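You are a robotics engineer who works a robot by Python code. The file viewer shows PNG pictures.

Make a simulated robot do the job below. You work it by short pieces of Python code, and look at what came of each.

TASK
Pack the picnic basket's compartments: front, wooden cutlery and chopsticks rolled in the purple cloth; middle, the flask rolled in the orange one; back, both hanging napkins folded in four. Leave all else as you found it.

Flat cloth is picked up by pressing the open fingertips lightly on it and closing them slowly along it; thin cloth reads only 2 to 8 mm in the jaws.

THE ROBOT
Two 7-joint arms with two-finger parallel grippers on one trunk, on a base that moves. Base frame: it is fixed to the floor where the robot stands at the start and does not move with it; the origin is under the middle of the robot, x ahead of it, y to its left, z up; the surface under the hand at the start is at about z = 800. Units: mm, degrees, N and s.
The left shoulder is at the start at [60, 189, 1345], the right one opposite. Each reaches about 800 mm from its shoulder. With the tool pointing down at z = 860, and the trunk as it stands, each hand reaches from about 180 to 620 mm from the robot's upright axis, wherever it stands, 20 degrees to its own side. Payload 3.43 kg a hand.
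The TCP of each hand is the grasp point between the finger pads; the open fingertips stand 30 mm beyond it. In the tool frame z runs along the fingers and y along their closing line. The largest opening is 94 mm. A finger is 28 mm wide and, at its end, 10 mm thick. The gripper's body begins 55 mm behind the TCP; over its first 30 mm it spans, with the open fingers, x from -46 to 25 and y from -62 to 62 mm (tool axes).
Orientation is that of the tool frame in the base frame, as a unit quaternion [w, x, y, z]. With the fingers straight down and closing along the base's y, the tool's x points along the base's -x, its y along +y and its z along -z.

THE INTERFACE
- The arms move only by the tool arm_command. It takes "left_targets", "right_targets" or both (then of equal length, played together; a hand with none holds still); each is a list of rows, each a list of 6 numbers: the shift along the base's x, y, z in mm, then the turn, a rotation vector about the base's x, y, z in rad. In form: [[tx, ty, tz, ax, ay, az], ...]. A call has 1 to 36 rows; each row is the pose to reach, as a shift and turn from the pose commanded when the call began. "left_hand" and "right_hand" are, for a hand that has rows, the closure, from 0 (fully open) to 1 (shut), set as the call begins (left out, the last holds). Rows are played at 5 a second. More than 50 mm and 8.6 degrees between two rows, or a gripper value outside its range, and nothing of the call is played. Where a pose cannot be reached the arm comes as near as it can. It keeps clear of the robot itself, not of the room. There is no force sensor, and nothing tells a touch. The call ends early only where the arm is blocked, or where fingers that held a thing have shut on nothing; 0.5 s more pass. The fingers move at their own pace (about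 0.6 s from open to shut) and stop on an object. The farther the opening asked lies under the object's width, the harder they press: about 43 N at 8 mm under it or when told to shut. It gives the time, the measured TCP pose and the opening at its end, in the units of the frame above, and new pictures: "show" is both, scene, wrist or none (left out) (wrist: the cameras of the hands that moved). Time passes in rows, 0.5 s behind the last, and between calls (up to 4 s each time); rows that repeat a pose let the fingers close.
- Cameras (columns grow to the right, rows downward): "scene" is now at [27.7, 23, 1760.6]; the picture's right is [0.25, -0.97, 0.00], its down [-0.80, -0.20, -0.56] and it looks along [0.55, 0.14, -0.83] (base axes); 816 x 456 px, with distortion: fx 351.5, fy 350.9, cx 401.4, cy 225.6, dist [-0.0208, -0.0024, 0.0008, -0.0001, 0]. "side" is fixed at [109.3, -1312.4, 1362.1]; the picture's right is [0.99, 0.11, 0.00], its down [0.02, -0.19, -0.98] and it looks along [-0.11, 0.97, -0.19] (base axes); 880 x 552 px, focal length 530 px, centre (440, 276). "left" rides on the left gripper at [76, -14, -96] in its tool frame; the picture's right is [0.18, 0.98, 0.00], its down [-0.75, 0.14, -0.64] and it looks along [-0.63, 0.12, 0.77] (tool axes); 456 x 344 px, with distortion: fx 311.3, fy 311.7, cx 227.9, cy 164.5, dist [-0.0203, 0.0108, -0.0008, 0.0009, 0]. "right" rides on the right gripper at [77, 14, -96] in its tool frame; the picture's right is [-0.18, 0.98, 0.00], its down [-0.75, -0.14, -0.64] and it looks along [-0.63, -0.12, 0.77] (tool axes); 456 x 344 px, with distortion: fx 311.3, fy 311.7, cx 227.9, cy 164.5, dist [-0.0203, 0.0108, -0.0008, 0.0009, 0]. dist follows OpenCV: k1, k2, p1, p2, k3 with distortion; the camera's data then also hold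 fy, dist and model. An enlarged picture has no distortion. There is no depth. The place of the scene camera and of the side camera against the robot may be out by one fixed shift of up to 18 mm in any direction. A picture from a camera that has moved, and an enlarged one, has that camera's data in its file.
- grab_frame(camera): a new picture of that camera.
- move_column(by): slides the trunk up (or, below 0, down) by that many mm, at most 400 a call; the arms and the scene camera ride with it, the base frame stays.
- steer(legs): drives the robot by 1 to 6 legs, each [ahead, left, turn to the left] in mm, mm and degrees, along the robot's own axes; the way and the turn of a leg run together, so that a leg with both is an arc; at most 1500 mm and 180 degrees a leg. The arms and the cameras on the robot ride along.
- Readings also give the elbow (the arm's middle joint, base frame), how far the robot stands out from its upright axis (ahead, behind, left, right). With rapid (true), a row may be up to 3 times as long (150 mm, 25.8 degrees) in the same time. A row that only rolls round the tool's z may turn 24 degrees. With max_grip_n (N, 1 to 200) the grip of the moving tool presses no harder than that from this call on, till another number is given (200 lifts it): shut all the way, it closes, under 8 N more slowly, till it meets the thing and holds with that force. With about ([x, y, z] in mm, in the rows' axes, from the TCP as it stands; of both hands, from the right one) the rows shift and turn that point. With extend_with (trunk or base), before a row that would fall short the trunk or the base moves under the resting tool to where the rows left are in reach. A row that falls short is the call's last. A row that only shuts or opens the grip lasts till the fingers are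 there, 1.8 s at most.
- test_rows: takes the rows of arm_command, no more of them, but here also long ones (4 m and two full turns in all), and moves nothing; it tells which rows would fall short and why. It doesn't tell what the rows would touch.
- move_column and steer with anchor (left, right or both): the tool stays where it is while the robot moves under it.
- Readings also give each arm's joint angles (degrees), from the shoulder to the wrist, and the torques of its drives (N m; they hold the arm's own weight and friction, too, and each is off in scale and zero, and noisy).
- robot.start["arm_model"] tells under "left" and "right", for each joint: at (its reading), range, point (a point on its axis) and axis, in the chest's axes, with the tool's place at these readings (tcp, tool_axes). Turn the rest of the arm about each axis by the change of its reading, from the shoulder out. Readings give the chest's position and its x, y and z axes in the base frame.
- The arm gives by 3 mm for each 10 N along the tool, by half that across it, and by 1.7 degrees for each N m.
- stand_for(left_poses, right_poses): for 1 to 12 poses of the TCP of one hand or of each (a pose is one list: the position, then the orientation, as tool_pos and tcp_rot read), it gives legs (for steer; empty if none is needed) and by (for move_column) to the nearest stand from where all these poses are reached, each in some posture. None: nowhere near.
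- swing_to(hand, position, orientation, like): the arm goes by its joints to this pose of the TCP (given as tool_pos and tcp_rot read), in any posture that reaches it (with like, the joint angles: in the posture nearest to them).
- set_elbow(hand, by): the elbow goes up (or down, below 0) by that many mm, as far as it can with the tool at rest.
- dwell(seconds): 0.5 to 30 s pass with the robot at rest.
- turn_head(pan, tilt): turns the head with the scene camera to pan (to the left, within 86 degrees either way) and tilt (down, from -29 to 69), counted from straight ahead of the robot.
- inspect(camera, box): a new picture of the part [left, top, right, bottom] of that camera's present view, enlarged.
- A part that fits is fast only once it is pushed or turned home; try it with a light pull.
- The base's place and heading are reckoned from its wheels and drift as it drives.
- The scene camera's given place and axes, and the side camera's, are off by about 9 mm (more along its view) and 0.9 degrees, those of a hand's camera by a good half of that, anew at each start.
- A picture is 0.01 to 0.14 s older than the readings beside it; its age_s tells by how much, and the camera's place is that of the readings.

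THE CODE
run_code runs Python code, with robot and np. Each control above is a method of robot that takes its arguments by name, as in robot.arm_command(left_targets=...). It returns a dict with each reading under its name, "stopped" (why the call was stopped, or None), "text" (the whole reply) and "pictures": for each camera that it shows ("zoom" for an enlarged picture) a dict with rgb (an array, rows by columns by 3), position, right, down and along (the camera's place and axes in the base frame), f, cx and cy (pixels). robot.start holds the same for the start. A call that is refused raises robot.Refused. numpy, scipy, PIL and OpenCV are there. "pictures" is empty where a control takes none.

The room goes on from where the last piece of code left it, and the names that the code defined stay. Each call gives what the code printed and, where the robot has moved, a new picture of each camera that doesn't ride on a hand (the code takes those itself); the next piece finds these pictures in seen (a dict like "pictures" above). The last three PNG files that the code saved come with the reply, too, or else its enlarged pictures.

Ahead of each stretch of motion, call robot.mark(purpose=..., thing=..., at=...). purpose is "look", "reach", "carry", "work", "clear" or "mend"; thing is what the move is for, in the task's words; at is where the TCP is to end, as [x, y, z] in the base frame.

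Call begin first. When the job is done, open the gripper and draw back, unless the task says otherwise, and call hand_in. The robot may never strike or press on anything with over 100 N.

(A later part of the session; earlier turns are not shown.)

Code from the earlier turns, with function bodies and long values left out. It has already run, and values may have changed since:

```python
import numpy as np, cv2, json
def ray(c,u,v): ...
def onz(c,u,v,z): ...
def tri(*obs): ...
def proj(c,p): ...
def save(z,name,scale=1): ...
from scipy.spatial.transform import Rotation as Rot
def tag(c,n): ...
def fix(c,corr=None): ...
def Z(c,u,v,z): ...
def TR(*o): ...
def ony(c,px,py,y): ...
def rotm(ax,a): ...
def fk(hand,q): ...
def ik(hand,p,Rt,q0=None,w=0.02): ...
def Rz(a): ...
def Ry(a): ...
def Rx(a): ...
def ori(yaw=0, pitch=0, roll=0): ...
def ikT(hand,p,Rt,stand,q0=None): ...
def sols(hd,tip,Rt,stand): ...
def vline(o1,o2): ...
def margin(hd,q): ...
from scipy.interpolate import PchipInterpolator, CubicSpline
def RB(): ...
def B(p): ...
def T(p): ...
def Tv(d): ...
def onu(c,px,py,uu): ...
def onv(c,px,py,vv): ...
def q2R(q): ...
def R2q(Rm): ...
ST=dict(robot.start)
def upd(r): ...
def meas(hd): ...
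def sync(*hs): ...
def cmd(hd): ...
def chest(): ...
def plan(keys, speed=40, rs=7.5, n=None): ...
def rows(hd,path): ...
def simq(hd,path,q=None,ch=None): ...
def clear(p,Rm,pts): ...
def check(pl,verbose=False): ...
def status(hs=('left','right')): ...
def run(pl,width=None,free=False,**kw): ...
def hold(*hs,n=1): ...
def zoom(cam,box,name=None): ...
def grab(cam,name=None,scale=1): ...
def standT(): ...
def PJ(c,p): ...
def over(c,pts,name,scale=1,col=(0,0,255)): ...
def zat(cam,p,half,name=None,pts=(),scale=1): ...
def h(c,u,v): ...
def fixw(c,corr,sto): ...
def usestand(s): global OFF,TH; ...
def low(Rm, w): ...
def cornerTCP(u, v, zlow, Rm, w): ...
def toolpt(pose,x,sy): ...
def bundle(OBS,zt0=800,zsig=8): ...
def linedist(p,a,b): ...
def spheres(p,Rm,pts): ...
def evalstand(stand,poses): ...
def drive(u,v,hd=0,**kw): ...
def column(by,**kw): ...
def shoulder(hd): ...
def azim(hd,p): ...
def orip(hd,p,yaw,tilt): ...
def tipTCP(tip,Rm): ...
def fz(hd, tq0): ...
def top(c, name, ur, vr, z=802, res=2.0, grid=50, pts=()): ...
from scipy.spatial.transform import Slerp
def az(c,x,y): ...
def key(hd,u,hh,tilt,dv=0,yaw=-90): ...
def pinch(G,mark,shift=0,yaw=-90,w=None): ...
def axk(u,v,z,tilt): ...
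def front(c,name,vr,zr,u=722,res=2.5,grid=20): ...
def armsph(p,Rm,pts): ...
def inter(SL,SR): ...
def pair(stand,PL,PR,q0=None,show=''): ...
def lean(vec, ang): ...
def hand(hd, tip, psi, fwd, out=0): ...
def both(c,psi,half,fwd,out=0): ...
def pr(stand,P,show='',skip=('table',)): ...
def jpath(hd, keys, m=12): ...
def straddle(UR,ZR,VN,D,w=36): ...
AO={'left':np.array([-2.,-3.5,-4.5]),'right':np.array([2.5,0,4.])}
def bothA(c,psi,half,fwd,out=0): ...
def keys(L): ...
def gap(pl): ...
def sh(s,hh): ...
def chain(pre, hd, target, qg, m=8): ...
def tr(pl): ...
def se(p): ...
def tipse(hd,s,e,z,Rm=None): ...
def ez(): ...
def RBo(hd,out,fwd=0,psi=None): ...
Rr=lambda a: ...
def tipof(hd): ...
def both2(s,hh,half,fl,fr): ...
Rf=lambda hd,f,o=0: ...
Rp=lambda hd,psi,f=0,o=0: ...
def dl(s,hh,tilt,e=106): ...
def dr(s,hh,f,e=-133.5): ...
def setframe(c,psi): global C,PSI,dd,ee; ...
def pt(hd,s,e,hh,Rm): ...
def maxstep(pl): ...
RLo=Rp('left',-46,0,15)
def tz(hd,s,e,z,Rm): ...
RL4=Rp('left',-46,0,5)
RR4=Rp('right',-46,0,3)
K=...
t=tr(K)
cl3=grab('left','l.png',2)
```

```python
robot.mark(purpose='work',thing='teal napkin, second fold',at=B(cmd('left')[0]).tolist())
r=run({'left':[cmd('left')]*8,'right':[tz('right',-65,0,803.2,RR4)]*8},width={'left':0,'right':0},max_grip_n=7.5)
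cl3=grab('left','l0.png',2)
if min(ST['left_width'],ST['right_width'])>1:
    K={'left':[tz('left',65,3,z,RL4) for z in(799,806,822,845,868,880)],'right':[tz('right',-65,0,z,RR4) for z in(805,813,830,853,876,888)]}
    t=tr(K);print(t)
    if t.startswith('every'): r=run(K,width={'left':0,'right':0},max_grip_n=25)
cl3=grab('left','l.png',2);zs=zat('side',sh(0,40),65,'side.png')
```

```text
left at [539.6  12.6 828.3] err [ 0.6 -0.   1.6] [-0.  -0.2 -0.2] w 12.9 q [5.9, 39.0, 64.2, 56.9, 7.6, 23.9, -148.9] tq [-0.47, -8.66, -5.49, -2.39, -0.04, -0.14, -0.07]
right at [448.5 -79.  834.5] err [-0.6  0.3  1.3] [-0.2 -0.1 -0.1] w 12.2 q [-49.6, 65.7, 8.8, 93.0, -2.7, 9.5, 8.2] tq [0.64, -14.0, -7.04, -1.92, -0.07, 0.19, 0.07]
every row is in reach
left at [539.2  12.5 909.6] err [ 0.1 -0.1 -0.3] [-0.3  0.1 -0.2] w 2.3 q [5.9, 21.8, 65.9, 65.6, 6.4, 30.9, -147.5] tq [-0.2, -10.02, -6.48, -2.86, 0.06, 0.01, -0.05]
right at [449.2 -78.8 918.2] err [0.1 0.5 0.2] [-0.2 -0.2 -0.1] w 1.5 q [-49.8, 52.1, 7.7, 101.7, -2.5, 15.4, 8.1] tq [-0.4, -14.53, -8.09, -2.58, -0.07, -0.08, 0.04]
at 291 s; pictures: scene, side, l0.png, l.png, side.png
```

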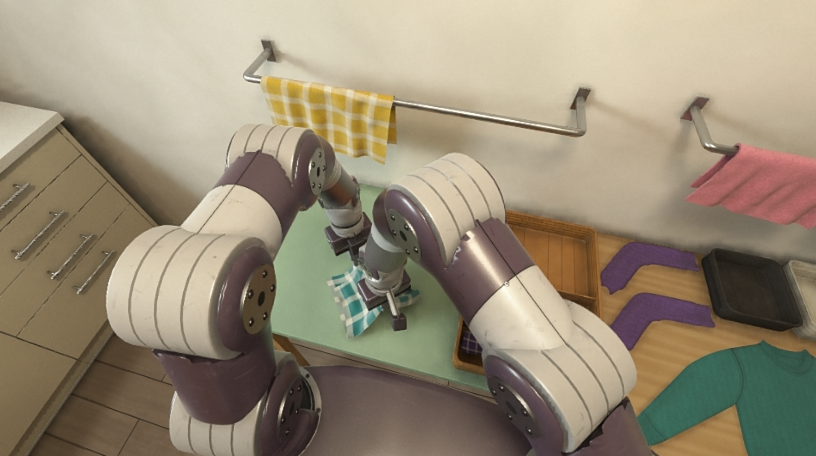

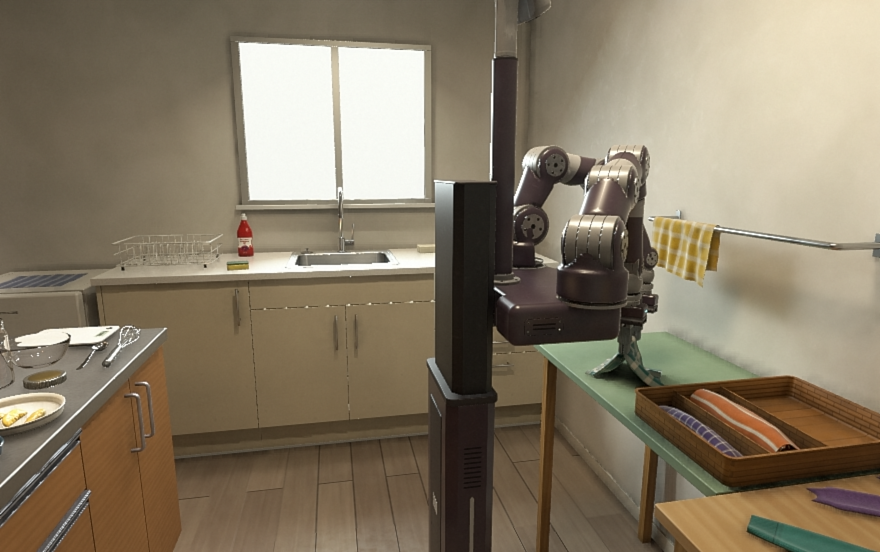

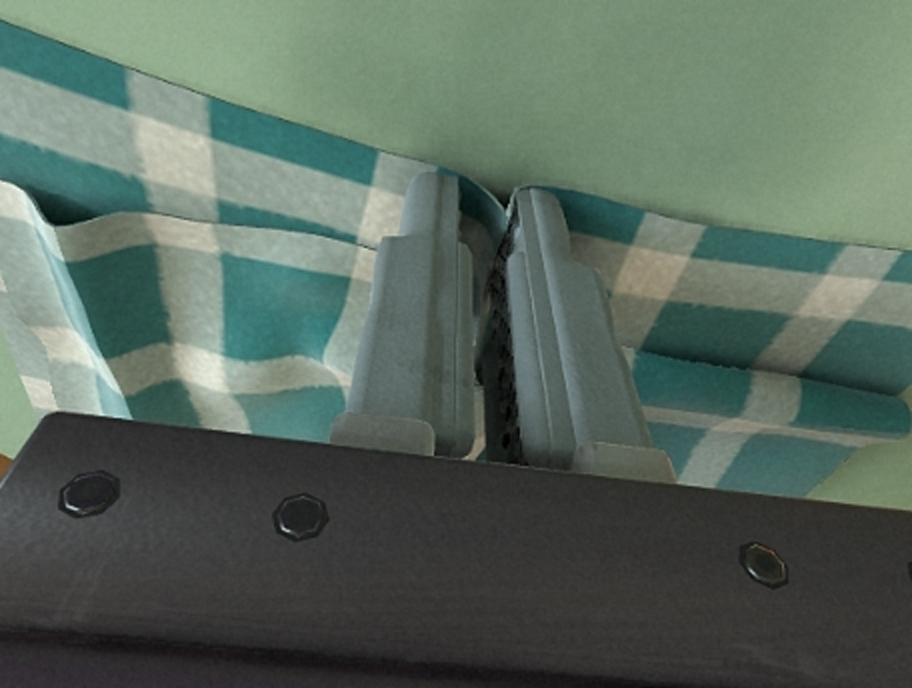

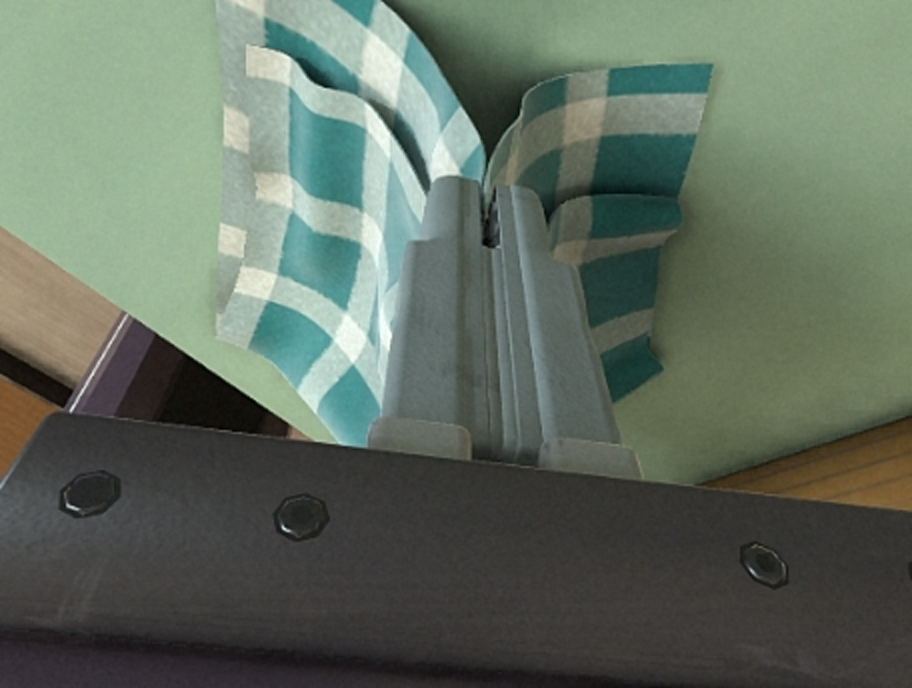

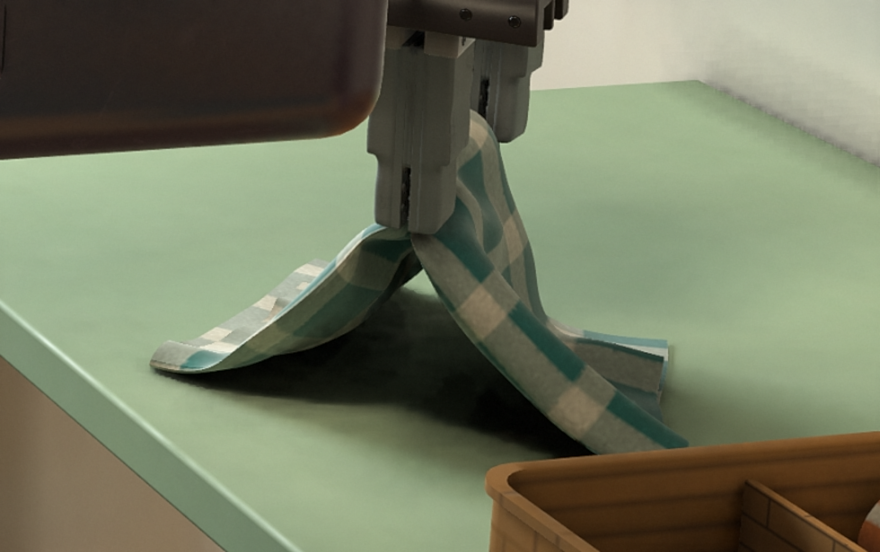

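```python
print((tipof('left')-AO['left']).round(1),(tipof('right')-AO['right']).round(1))
HB=66
L=[bothA([497,-40,960],-42,HB,2,5),bothA([510,-85,1020],-25,HB,10,6),bothA([550,-200,1035],-5,HB,28,7)]
L2=L+[bothA([640,-340,1035],0,HB,45,7),bothA([760,-404,1020],0,HB,58,7)]
pl=plan(keys(L2),speed=32,rs=6);check(pl,True);gap(pl)
```

```text
[539.2  14.3 884.5] [447.7 -78.2 884. ]
left 21 rows; err 0.0 end q [ -38.3   49.9   27.5   62.8   61.9  -29.1 -127.3] max dq [6.2 7.  6.9 6.7 6.4 9.1 7.9] {}
    [539.6  12.3 929.4] [   6.1   18.4   65.5   67.6    6.5   32.2 -146.6] 0.0
    [540.1  10.6 961.7] [   6.2   12.7   64.5   71.     7.3   34.9 -145.6] 0.0
    [540.1   7.8 988.1] [   6.2    8.1   63.7   73.7    8.4   36.9 -144.3] 0.0
    [ 538.     1.3 1012. ] [   6.3    2.6   63.7   77.3   11.7   36.8 -141.8] 0.0
    [ 534.5   -9.5 1032.5] [   5.6   -2.8   63.7   81.1   14.8   36.1 -138.4] 0.0
    [ 532.5  -22.6 1044.5] [   4.3   -6.7   64.2   84.1   18.    34.1 -134.5] 0.0
    [ 532.9  -39.5 1048.9] [   1.8  -10.7   65.9   87.1   21.9   29.  -131.8] 0.0
    [ 534.1  -62.3 1052.5] [  -2.4  -14.1   67.4   89.8   25.4   23.1 -127.4] 0.0
    [ 535.9  -88.6 1055.1] [  -7.8  -15.9   67.9   92.5   27.7   16.2 -121. ] 0.0
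    [ 538.3 -115.7 1056.5] [ -14.   -14.2   65.    96.5   28.9    7.7 -113.1] 0.0
    [ 541.5 -141.7 1056.8] [ -20.    -8.4   58.1  101.6   33.8   -1.4 -110.2] 0.0
    [ 549.7 -169.4 1056.4] [ -25.6   -2.4   52.8  103.    40.1   -7.9 -111.3] 0.0
    [ 562.9 -198.4 1055.6] [ -30.4    3.9   48.6  101.7   46.5  -13.1 -113.2] 0.0
    [ 579.7 -227.  1054.5] [ -34.3   10.2   45.    98.5   52.1  -17.3 -115.3] 0.0
    [ 598.4 -253.  1053.1] [ -37.1   16.3   41.9   94.3   56.6  -20.9 -117.4] 0.0
    [ 617.8 -274.6 1051.5] [ -39.    21.9   39.5   89.7   59.6  -24.  -118.9] 0.0
    [ 639.5 -292.9 1048.7] [ -39.7   27.2   37.6   84.4   60.4  -26.1 -120.1] 0.0
    [ 665.3 -309.4 1044.4] [ -39.8   33.4   35.2   78.4   60.8  -27.6 -121.7] 0.0
    [ 694.5 -323.9 1038.8] [ -39.4   40.4   32.2   71.7   61.2  -28.7 -123.8] 0.0
    [ 719.7 -333.6 1033.9] [ -38.7   46.6   29.2   65.9   61.6  -29.1 -126. ] 0.0
    [ 732.7 -337.8 1031.3] [ -38.3   49.9   27.5   62.8   61.9  -29.1 -127.3] 0.0
right 21 rows; err 47.2 end q [ 15.6  12.1  89.3  33.  -64.2 -22.7 -36.5] max dq [ 11.4  11.   15.6  12.2  92.7  18.  101.1] {}
    [449.4 -80.  937.6] [-49.6  49.3   7.1 103.3  -2.5  16.7   6.8] 0.0
    [450.8 -84.5 970.1] [-49.4  44.2   6.2 106.6  -4.5  18.7   6.8] 0.0
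    [453.1 -91.2 996.6] [-48.9  39.9   5.5 109.3  -6.6  20.3   6.1] 0.0
    [ 458.8 -103.8 1020.5] [-48.1  35.7   4.9 112.2 -11.4  21.4   4. ] 0.0
    [ 467.9 -122.7 1041.1] [-46.   31.8   4.5 115.2 -15.5  21.7   0.2] 0.0
    [ 477.8 -143.9 1053. ] [-43.4  28.7   4.6 118.1 -20.   20.5  -3.6] 0.0
    [ 487.8 -166.6 1057.4] [-40.8  25.    7.5 120.7 -31.5  16.6   0.4] 0.0
    [ 498.8 -193.1 1061. ] [-37.1  18.6  15.5 120.5 -47.2  13.1   7.7] 0.0
    [ 510.7 -221.4 1063.6] [-32.4   8.3  30.4 115.6 -62.3  10.6  13.4] 0.0
    [ 523.6 -250.  1065. ] [-26.7  -2.7  46.  109.1 -73.6   8.2  14.5] 0.0
    [ 537.2 -277.4 1065.3] [-20.6 -12.2  59.6 102.3 -81.2   5.4  13. ] 0.0
    [ 551.7 -305.9 1064.9] [ -14.3  -18.    68.6   97.1 -104.8    2.6   29.8] 0.1
    [ 567.2 -335.1 1064.1] [  -9.2  -18.    70.9   94.8 -164.     3.6   83.7] 7.7
    [ 583.9 -363.3 1063. ] [  -5.8  -18.    74.7   89.4 -164.     4.2   79.9] 22.5
    [ 602.2 -389.  1061.6] [  -2.7  -18.    80.1   81.2 -164.     3.7   76.6] 36.1
    [ 622.3 -410.5 1060. ] [  -0.   -18.    88.    69.1 -164.     1.6   73.7] 47.2
    [ 645.2 -428.7 1057.2] [ 11.4 -17.2  95.   61.  -71.3 -16.5 -27.4] 0.1
    [ 671.3 -445.3 1052.9] [ 13.4  -9.7  95.   52.4 -68.6 -18.9 -31.4] 0.0
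    [ 700.1 -459.7 1047.3] [ 14.8  -0.5  93.6  43.3 -66.5 -20.9 -34.1] 0.0
    [ 724.6 -469.5 1042.4] [ 15.4   7.7  91.   36.3 -64.9 -22.2 -35.8] 0.0
    [ 737.2 -473.7 1039.8] [ 15.6  12.1  89.3  33.  -64.2 -22.7 -36.5] 0.0
left hand would fall short: row 17, 18, 19, 20, 21 (row 17: the arm would meet the other arm; short by 4.0 mm and 0.0 degrees; no clear posture reaches the last pose from here; it does with the base 71.0 mm ahead and 71.0 to the left; it does with the tool turned by [15.0, -17.0, 19.0] degrees about the base axes; with extend_with the robot looks for a place from which the rows are in reach)
right hand would fall short: row 13, 14, 15, 16, 17, 18, 19, 20, 21 (row 13: joint 2, 5 at its end (1 is at the shoulder); short by 12.0 mm and 1.0 degrees; another posture of the arm reaches the last pose; with extend_with the robot looks for a place from which the rows are in reach)
gap [47 50 52 53 53 56 58 60 60 60 62 62 63 62 62 62 62 62 62 62 62]
at 291 s; pictures: scene, side
```

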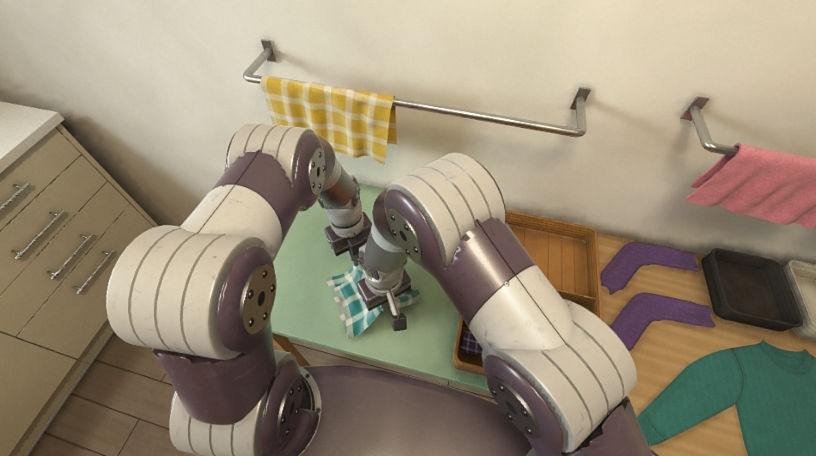

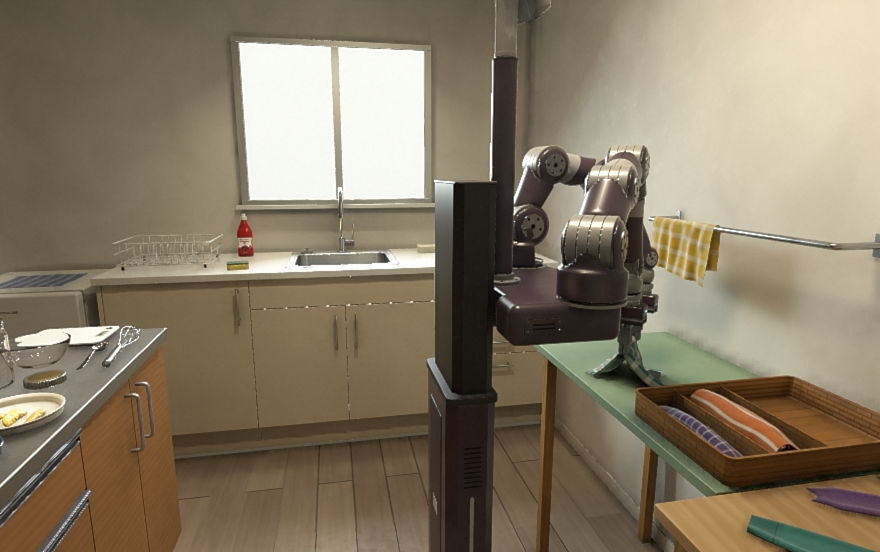

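```python
def bl(c,psi,half,tl,tr_,fwd=0,out=8,w=(0,0)):
    N=bothA(c,psi,half,fwd,out);o={}
    for hd,ti,wi in(('left',tl,w[0]),('right',tr_,w[1])):
        p,Rn=N[hd];t=p+30*Rn[:,2];a=azim(hd,t);Ri=Rz(a)@Ry(-ti)@Rz(-a)@Rp(hd,psi)
        Rm=Slerp([0,1],Rot.from_matrix([Ri,Rn]))(wi).as_matrix();o[hd]=(tipTCP(t,Rm),Rm)
    return o
L2=[bl([499,-42,955],-42,HB,0,8,2,6,(1,0)),bl([520,-85,1012],-27,HB,10,28,10,8,(.6,0)),bl([570,-190,1028],-8,HB,32,42,38,8,(0.1,.2)),bl([650,-330,1028],0,HB,48,48,50,8,(.7,1)),bothA([760,-404,1015],0,HB,57,8)]
pl=plan(keys(L2),speed=32,rs=6);check(pl,True);gap(pl)
```

```text
left 22 rows; err 0.0 end q [ -37.7   44.7   41.6   50.3   67.2  -25.8 -133.5] max dq [5.1 9.5 7.2 5.3 4.8 7.3 5.5] {}
    [540.1  11.8 930. ] [   6.1   18.5   65.3   67.5    6.8   32.6 -146.8] 0.0
    [541.7   9.1 962.8] [   6.2   13.2   64.1   70.5    8.    35.8 -146. ] 0.0
    [542.7   5.4 985.7] [   6.2    9.3   63.4   72.7    9.4   37.5 -144.7] 0.0
    [ 543.1    0.  1003.8] [   5.8    5.    63.5   75.4   10.8   36.8 -141.9] 0.0
    [ 543.4   -7.3 1019.2] [   4.9    1.3   63.5   78.    12.1   35.8 -138.6] 0.0
    [ 543.7  -16.2 1030.7] [   3.7   -2.    63.7   80.2   13.2   34.2 -134.8] 0.0
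    [ 544.3  -26.6 1037.3] [   2.1   -4.5   64.2   82.3   14.3   31.6 -130.9] 0.0
    [ 545.8  -40.4 1041.1] [   0.4   -8.5   66.5   84.7   19.1   26.3 -130. ] 0.0
    [ 548.5  -58.4 1044.3] [  -2.5  -12.1   69.    86.6   23.9   20.6 -128.2] 0.0
    [ 552.2  -79.4 1046.7] [  -6.4  -14.9   71.5   87.8   28.3   14.4 -125.5] 0.0
    [ 556.8 -101.9 1048.3] [ -11.1  -16.5   73.5   88.4   32.2    7.6 -121.7] 0.0
    [ 562.  -124.8 1048.8] [ -16.2  -16.4   74.5   88.7   36.1    0.3 -117.8] 0.0
    [ 569.5 -150.  1048.4] [ -20.6  -14.9   75.8   86.1   38.3   -3.9 -115.4] 0.0
    [ 580.1 -178.4 1047.6] [ -25.1  -11.    75.3   83.1   41.2   -8.5 -113.6] 0.0
    [ 593.4 -207.6 1046.4] [ -29.2   -5.7   74.    79.1   44.3  -12.7 -112.6] 0.0
    [ 608.6 -235.6 1044.9] [ -32.5    0.1   72.4   74.3   46.9  -16.4 -111.8] 0.0
    [ 625.2 -260.1 1043.2] [ -34.8    6.    70.9   69.    48.6  -19.5 -111. ] 0.0
    [ 644.6 -281.2 1040.8] [ -36.6   14.1   65.2   65.5   53.3  -22.  -115.4] 0.0
    [ 668.7 -300.7 1037.2] [ -37.5   22.9   58.9   61.3   57.6  -23.8 -120.3] 0.0
    [ 696.4 -318.5 1032.8] [ -37.9   32.4   51.7   56.6   61.8  -25.  -125.8] 0.0
    [ 720.5 -331.4 1028.8] [ -37.8   40.5   45.2   52.5   65.3  -25.6 -130.8] 0.0
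    [ 733.1 -337.3 1026.7] [ -37.7   44.7   41.6   50.3   67.2  -25.8 -133.5] 0.0
right 22 rows; err 0.1 end q [ 16.1  36.   33.4  84.8 -39.3 -35.4 -65.7] max dq [ 6.3 14.6 19.   7.5 35.5  8.1 42.3] {}
    [449.9 -81.8 938.4] [-49.2  48.8   7.4 104.2  -1.1  15.4   5. ] 0.0
    [452.3 -88.3 971.4] [-48.2  42.9   7.  108.7  -0.8  15.    2. ] 0.0
    [455.5 -96.6 993.9] [-47.2  38.2   7.1 112.7  -1.9  12.7  -0.1] 0.0
    [ 460.2 -107.7 1011.1] [-46.2  32.5   9.9 116.4 -12.3   7.4   5.5] 0.0
    [ 466.4 -121.4 1025.6] [-44.4  18.8  27.9 110.7 -26.7   4.5  14.5] 0.0
    [ 473.8 -137.  1036.4] [-41.7   4.2  46.9 103.1 -34.1   2.7  15.7] 0.0
    [ 482.  -153.5 1042.7] [-38.3   2.8  45.8 108.6   1.4  -5.4 -26.5] 0.1
    [ 491.7 -171.9 1046.6] [-36.4   5.2  40.4 114.2  13.4 -10.1 -44.6] 0.0
    [ 503.5 -192.5 1049.9] [-33.7   5.2  39.5 116.8  15.6 -14.2 -53.7] 0.0
    [ 516.8 -214.9 1052.5] [-30.    4.6  40.2 118.1  14.  -18.3 -59.7] 0.0
    [ 530.9 -238.4 1054.1] [-25.7   4.2  41.4 118.7  10.5 -22.7 -64.3] 0.0
    [ 545.3 -262.4 1054.6] [-20.9   4.3  43.  118.6   5.9 -27.2 -68.3] 0.0
    [ 559.9 -288.8 1054.4] [-15.1   4.9  43.7 117.8  -0.1 -29.4 -69.8] 0.0
    [ 575.1 -317.6 1053.9] [ -8.8   6.2  44.  116.5  -6.8 -31.5 -71.2] 0.0
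    [ 591.5 -347.  1053.2] [ -2.6   8.2  44.  114.4 -13.3 -33.4 -72.6] 0.0
    [ 609.2 -374.7 1052.3] [  2.9  10.8  43.7 111.4 -19.  -34.9 -73.9] 0.0
    [ 628.6 -398.9 1051.2] [  7.2  14.   43.  107.7 -23.7 -36.  -75.2] 0.0
    [ 650.5 -419.7 1049.2] [ 10.5  18.1  41.4 103.4 -28.2 -36.5 -73.5] 0.0
    [ 675.2 -438.8 1045.8] [ 13.   23.   39.4  98.2 -32.2 -36.6 -71.4] 0.0
    [ 702.4 -456.1 1041.3] [ 14.7  28.6  37.   92.5 -35.6 -36.3 -69. ] 0.0
    [ 725.6 -468.5 1037.3] [ 15.7  33.4  34.6  87.4 -38.1 -35.7 -66.9] 0.0
    [ 737.6 -474.2 1035.2] [ 16.1  36.   33.4  84.8 -39.3 -35.4 -65.7] 0.0
left hand would fall short: row 17, 18, 19, 20, 21, 22 (row 17: the arm would meet the other arm; short by 4.0 mm and 0.0 degrees; no clear posture reaches the last pose from here; it does with the base 100.0 mm ahead and 0.0 to the left and the trunk moved by 150.0; it does with the tool turned by [15.0, -17.0, 19.0] degrees about the base axes; with extend_with the robot looks for a place from which the rows are in reach)
right hand would fall short: row 13, 14, 15, 16, 17, 18, 19, 20, 21, 22 (row 13: joint 2, 5 at its end (1 is at the shoulder); short by 32.0 mm and 3.0 degrees; another posture of the arm reaches the last pose; with extend_with the robot looks for a place from which the rows are in reach)
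gap [49 55 61 68 75 81 87 86 83 80 76 74 74 73 73 73 73 71 69 68 66 65]
at 291 s; pictures: scene, side
```

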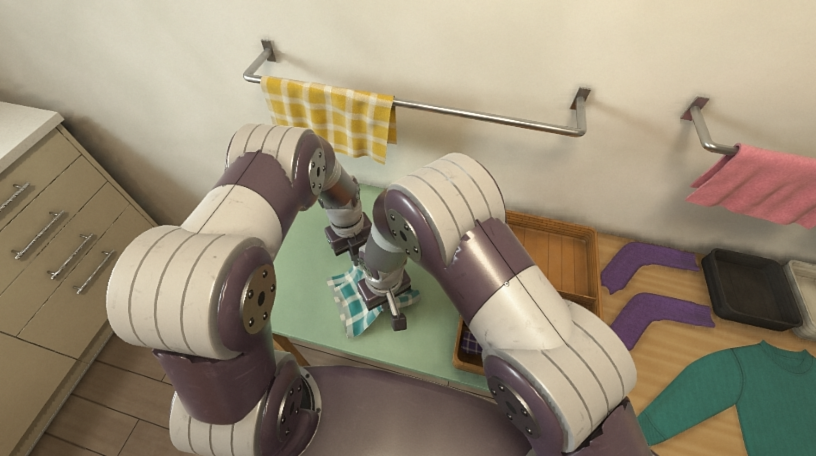

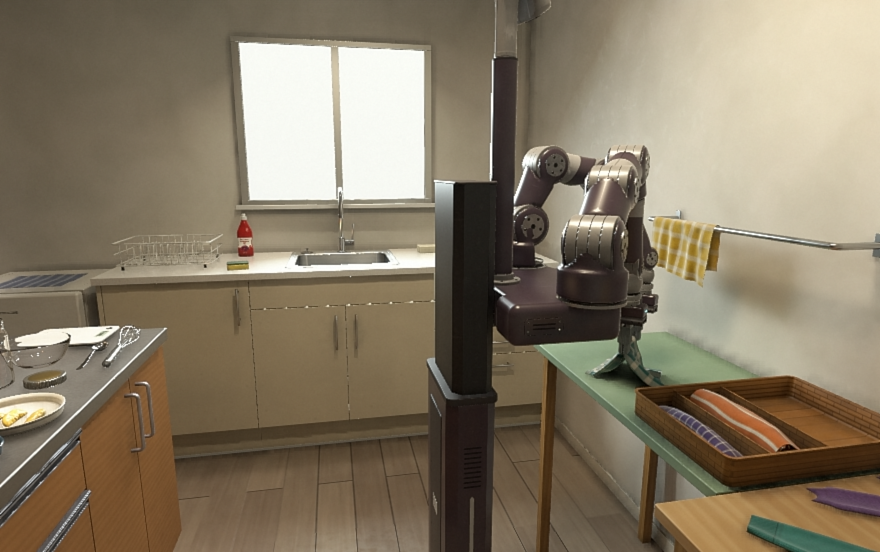

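```python
def blrows(keys_,n,half):
    # keys: rows of [u,v,z,psi,tl,tr,fwd,out,wl,wr]; first = present state
    A=np.array(keys_,float);t=[0]
    for a,b in zip(A[:-1],A[1:]): t.append(t[-1]+max(np.linalg.norm(b[:3]-a[:3])/32,np.hypot(abs(b[3]-a[3]),max(abs(b[4]-a[4]),abs(b[5]-a[5])))/6.5))
    F=PchipInterpolator(t,A);w=np.ones(n);w[0]=.6;w[-1]=.4;w[-2]=.8;s=np.minimum(np.cumsum(w)/w.sum()*t[-1],t[-1])
    return keys([bl(x[:3],x[3],half,x[4],x[5],x[6],x[7],(float(np.clip(x[8],0,1)),float(np.clip(x[9],0,1)))) for x in F(s)])
KS=[[493.5,-32,884,-45,0,3,0,5,1,0],[500,-40,950,-43,0,26,2,6,1,0],[525,-85,1012,-27,10,40,10,8,0,0],[575,-190,1028,-8,36,44,40,8,0,.4],[650,-330,1028,0,50,48,50,8,.6,1],[760,-404,1015,0,57,57,57,8,1,1]]
pl=blrows(KS,22,HB);check(pl,True);gap(pl);print(maxstep(pl))
```

```text
left 22 rows; err 0.0 end q [ -37.7   47.5   34.1   57.3   63.1  -26.7 -129. ] max dq [ 4.3  9.3  7.3  4.7 11.1  7.5 14.2] {}
    [540.2  12.9 920.5] [   6.    20.3   65.4   66.4    6.1   31.8 -146.1] 0.0
    [541.2  11.8 939.1] [   6.1   17.2   64.9   68.1    6.7   33.7 -146.2] 0.0
    [542.7  10.  957.8] [   6.3   14.3   64.2   69.7    7.7   35.6 -146.4] 0.0
    [544.5   7.6 976.6] [   6.4   11.5   63.4   71.1    9.    37.5 -146.5] 0.0
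    [546.    1.  998.7] [   5.3    7.1   63.    73.8    9.    37.6 -142. ] 0.0
    [ 546.6  -11.6 1021. ] [   2.     0.4   63.6   78.6    5.4   33.7 -130. ] 0.0
    [ 547.4  -26.7 1035.7] [  -2.1   -5.5   65.1   82.5    0.1   28.6 -115.7] 0.0
    [ 549.3  -41.6 1041.1] [  -4.4   -8.9   66.6   84.8   -0.1   23.8 -108.7] 0.0
    [ 551.2  -58.7 1045. ] [  -7.   -12.6   68.9   87.3   -0.2   17.1 -101.6] 0.0
    [ 553.7  -77.8 1047.4] [ -9.8 -15.8  71.6  89.4  -0.4   9.6 -94.4] 0.0
    [ 557.8  -98.5 1048.3] [-12.8 -18.   74.7  89.8  -1.3   2.5 -86.9] 0.0
    [ 564.3 -120.5 1047.9] [-15.7 -17.8  76.7  89.    1.1  -3.5 -83.5] 0.0
    [ 572.9 -145.2 1046.7] [-18.6 -16.   78.1  86.4   0.8  -7.8 -78.1] 0.0
    [ 582.8 -173.7 1045.6] [-22.3 -12.6  78.5  83.1   5.9 -11.7 -78. ] 0.0
    [ 594.4 -204.1 1044.6] [-26.6  -6.5  75.6  80.5  15.6 -15.4 -82.9] 0.0
    [ 608.4 -233.6 1043.7] [-30.8   1.5  70.   78.4  26.7 -18.8 -90.3] 0.0
    [ 625.2 -259.3 1043. ] [-33.9   9.5  63.8  76.   36.  -21.5 -97.7] 0.0
    [ 645.6 -280.9 1041.3] [ -35.8   17.5   57.9   72.6   42.7  -23.4 -104.2] 0.0
    [ 669.8 -300.9 1037.8] [ -37.    26.1   51.3   68.5   49.1  -24.9 -111.2] 0.0
    [ 697.2 -318.9 1033.1] [ -37.6   35.5   44.    63.7   55.4  -26.  -118.8] 0.0
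    [ 720.8 -331.6 1028.8] [ -37.8   43.4   37.5   59.5   60.5  -26.6 -125.5] 0.0
    [ 733.1 -337.3 1026.7] [ -37.7   47.5   34.1   57.3   63.1  -26.7 -129. ] 0.0
right 22 rows; err 0.0 end q [ 16.1  48.7   8.3 101.4 -35.9 -38.7 -69.9] max dq [ 7.2  5.4  2.2  6.5  9.4 10.4 11. ] {}
    [447.1 -82.  928.9] [-49.3  48.6   9.2 106.1  -0.1   8.6   4.1] 0.0
    [446.3 -86.6 946.8] [-48.9  43.2  11.5 112.6   0.2  -1.7   3. ] 0.0
    [447.  -92.2 964.5] [-48.3  38.6  13.4 118.    0.  -10.9   1.9] 0.0
    [448.7 -98.4 982.1] [-47.6  34.6  15.  122.5   0.  -18.5   0.2] 0.0
    [ 455.1 -111.5 1002.8] [-45.6  30.4  16.4 127.1   0.  -25.5  -5.2] 0.0
    [ 466.8 -131.4 1023.7] [-42.3  26.3  17.5 131.2   0.  -31.5 -14.3] 0.0
    [ 480.  -152.1 1037.7] [-38.6  23.8  18.1 133.7   0.  -35.3 -23.7] 0.0
    [ 492.4 -170.9 1043.3] [-35.3  22.7  18.1 134.5   0.3 -36.  -31.8] 0.0
    [ 505.8 -190.9 1048.1] [-32.3  21.9  17.3 134.8   2.2 -34.2 -41.3] 0.0
    [ 519.5 -212.  1051.8] [-29.6  21.7  16.3 134.8   5.9 -32.7 -52.3] 0.0
    [ 533.2 -234.1 1053.9] [-26.8  22.   15.9 134.8   9.5 -33.3 -62.9] 0.0
    [ 547.  -257.3 1054.2] [-23.3  22.6  16.1 134.6  10.5 -35.6 -70.7] 0.0
    [ 561.3 -282.9 1053.7] [-18.7  23.5  16.4 134.    8.8 -37.7 -76.3] 0.0
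    [ 576.6 -312.4 1053.1] [-12.6  24.5  16.8 133.    4.  -39.5 -80.3] 0.0
    [ 592.9 -343.5 1052.5] [ -5.3  25.9  16.8 131.2  -4.  -40.8 -81.7] 0.0
    [ 610.3 -373.4 1051.9] [  1.8  28.1  16.2 128.6 -13.4 -41.6 -80.9] 0.0
    [ 628.7 -398.9 1051.1] [  7.1  30.8  15.2 125.2 -20.6 -42.1 -79.2] 0.0
    [ 649.4 -420.  1049.5] [ 10.6  33.9  14.1 121.  -24.9 -42.1 -77.9] 0.0
    [ 673.8 -439.3 1046. ] [ 13.1  37.9  12.6 115.9 -28.7 -41.6 -76. ] 0.0
    [ 701.4 -456.6 1041.4] [ 14.9  42.5  10.9 109.8 -32.1 -40.6 -73.6] 0.0
    [ 725.2 -468.7 1037.3] [ 15.8  46.5   9.2 104.3 -34.7 -39.4 -71.2] 0.0
    [ 737.6 -474.2 1035.2] [ 16.1  48.7   8.3 101.4 -35.9 -38.7 -69.9] 0.0
every row is in reach
gap [ 57  71  83  95 102 100  94  90  82  76  72  71  71  73  75  76  76  74
  71  69  66  65]
(np.float64(8.242340866316857), np.float64(35.140766691109306))
at 291 s; pictures: scene, side
```

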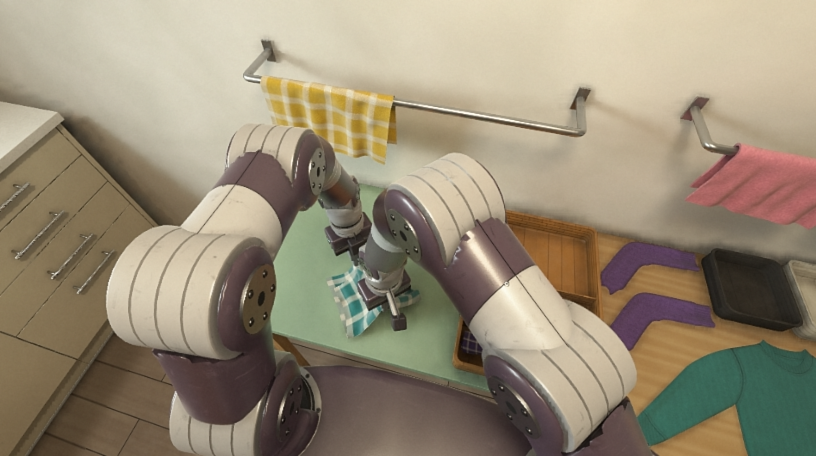

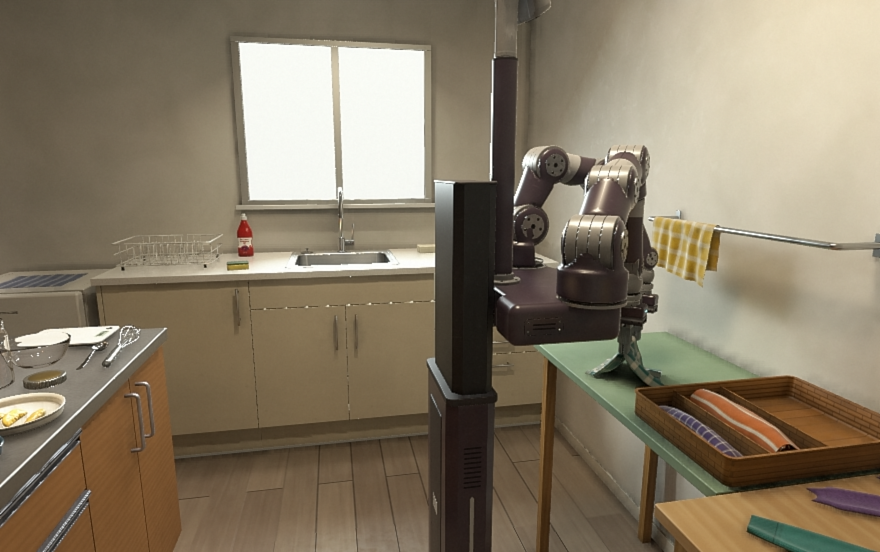

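```python
KS=[[493.5,-32,884,-45,0,3,0,5,1,0],[500,-40,950,-43,0,22,2,6,1,0],[525,-85,1012,-27,10,30,10,8,0,0],[580,-195,1028,-6,38,43,41,8,0,.5],[630,-290,1028,0,48,48,48,8,.6,1]]
pl=blrows(KS,17,HB);check(pl);t=tr(pl);print(maxstep(pl))
if t.startswith('every'):
    robot.mark(purpose='carry',thing='teal napkin, folded in four',at=B(pl['right'][-1][0]).tolist())
    r=run(pl)
cl3=grab('left','l.png',2);cr3=grab('right','r.png',2);zs=zat('side',[630,-290,960],60,'side.png')
```

```text
left 17 rows; err 0.0 end q [-30.5   1.2  69.   81.1  30.2 -21.  -94.5] max dq [ 4.2  7.1  4.6  5.  10.5  6.8 14.8] {}
right 17 rows; err 0.0 end q [ -0.4  28.4  15.7 128.7 -12.  -41.5 -80.8] max dq [ 6.2  5.6  1.9  6.6  6.9  9.6 10.7] {}
every row is in reach
(np.float64(8.856749113730825), np.float64(32.495317588542534))
Traceback (most recent call last):
  File "code157", line 5, in <module>
    r=run(pl)
  File "code12", line 81, in run
    r=robot.arm_command(**a,**kw);upd(r)
Refused: row 6 steps farther than a row can; nothing moved
at 291 s; pictures: scene, side
```

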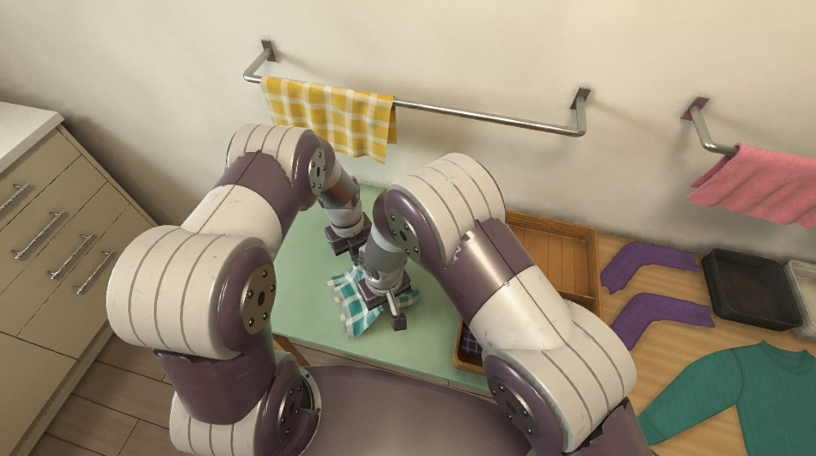

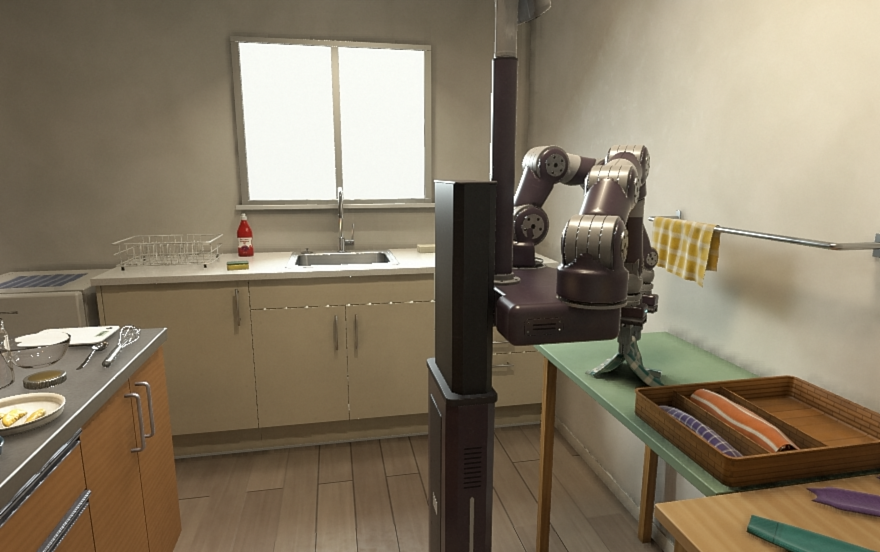

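```python
pl=blrows(KS,19,HB);t=tr(pl);print(t,maxstep(pl))
if t.startswith('every') and maxstep(pl)[0]<8.5:
    robot.mark(purpose='carry',thing='teal napkin, folded in four',at=B(pl['right'][-1][0]).tolist())
    r=run(pl)
cl3=grab('left','l.png',2);cr3=grab('right','r.png',2);zs=zat('side',[630,-290,960],60,'side.png')
```

```text
every row is in reach (np.float64(7.881285584395047), np.float64(29.16350290247589))
left at [ 606.8 -221.2 1042.8] err [ 0.1 -0.1 -0.8] [-0.2 -0.1 -0.3] w 1.9 q [-30.2, 7.2, 59.4, 89.1, 23.9, -24.9, -88.2] tq [-0.46, -8.75, -7.43, -3.48, -0.03, -0.83, -0.02]
right at [ 610.8 -359.8 1051.2] err [ 0.4  0.4 -0.7] [-0.2 -0.2  0.2] w 1.5 q [-0.7, 26.5, 19.4, 126.7, -11.6, -41.6, -81.2] tq [0.06, -11.53, -7.58, -2.26, -0.06, -0.9, 0.02]
at 297 s; pictures: scene, side, l.png, r.png, side.png
```

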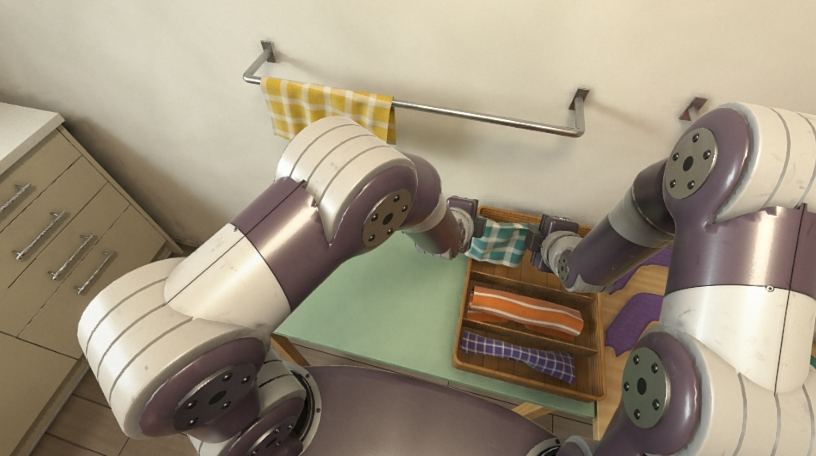

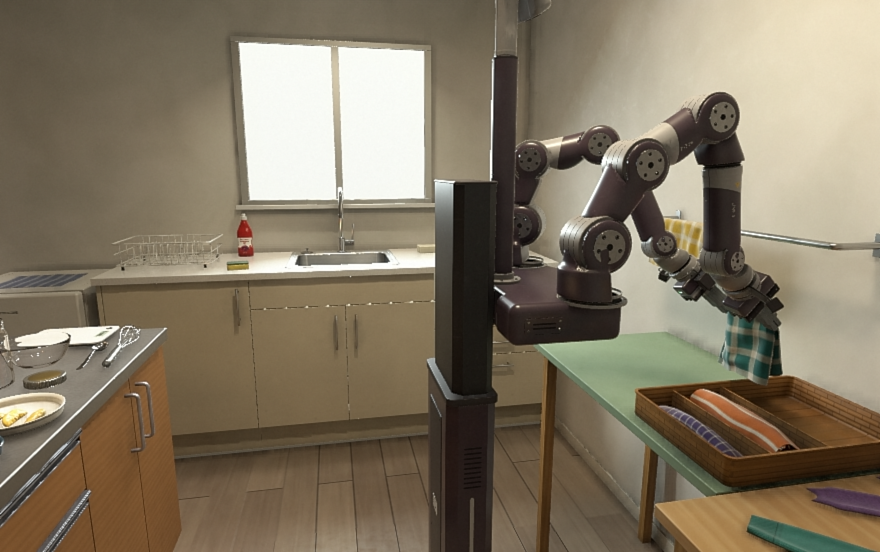

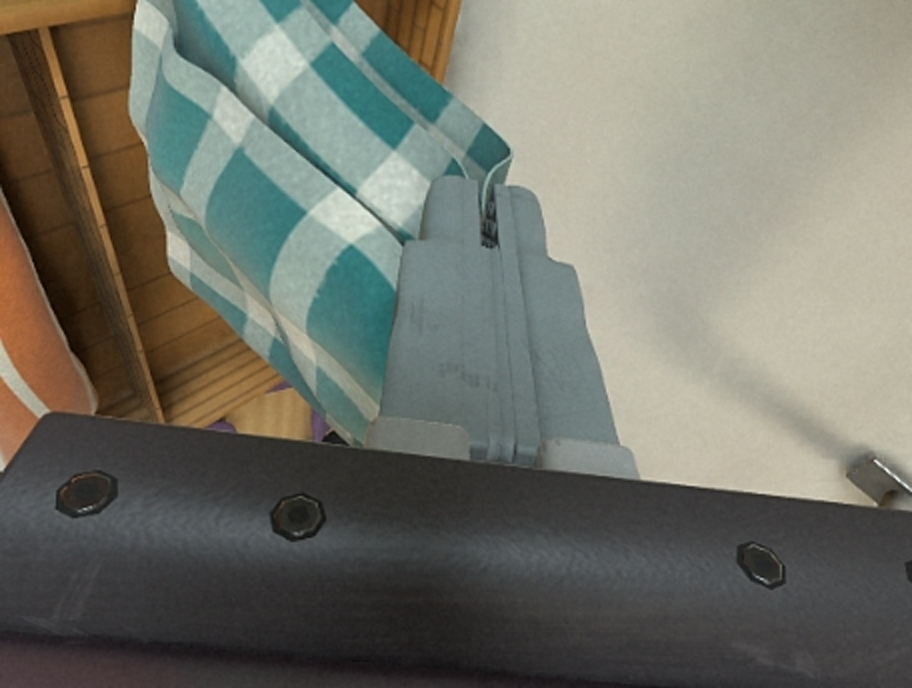

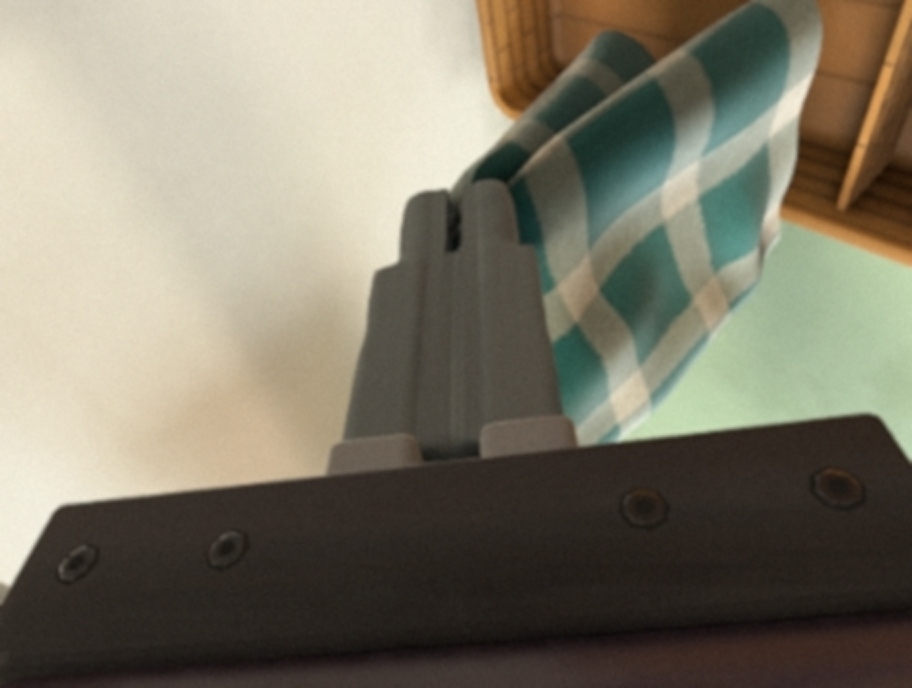

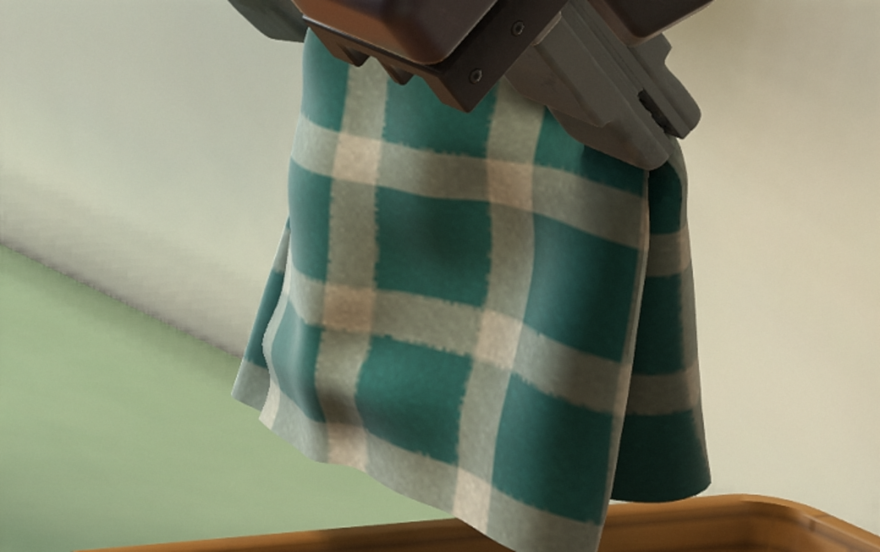

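```python
zs=zat('side',[640,-290,930],70,'side.png');zc=zat('scene',[640,-290,960],50,'s.png');c=grab('scene');top(c,'t.png',(560,840),(-580,-200),z=859,res=2.2,grid=20)
```

```text
at 297 s; pictures: side.png, s.png, t.png
```

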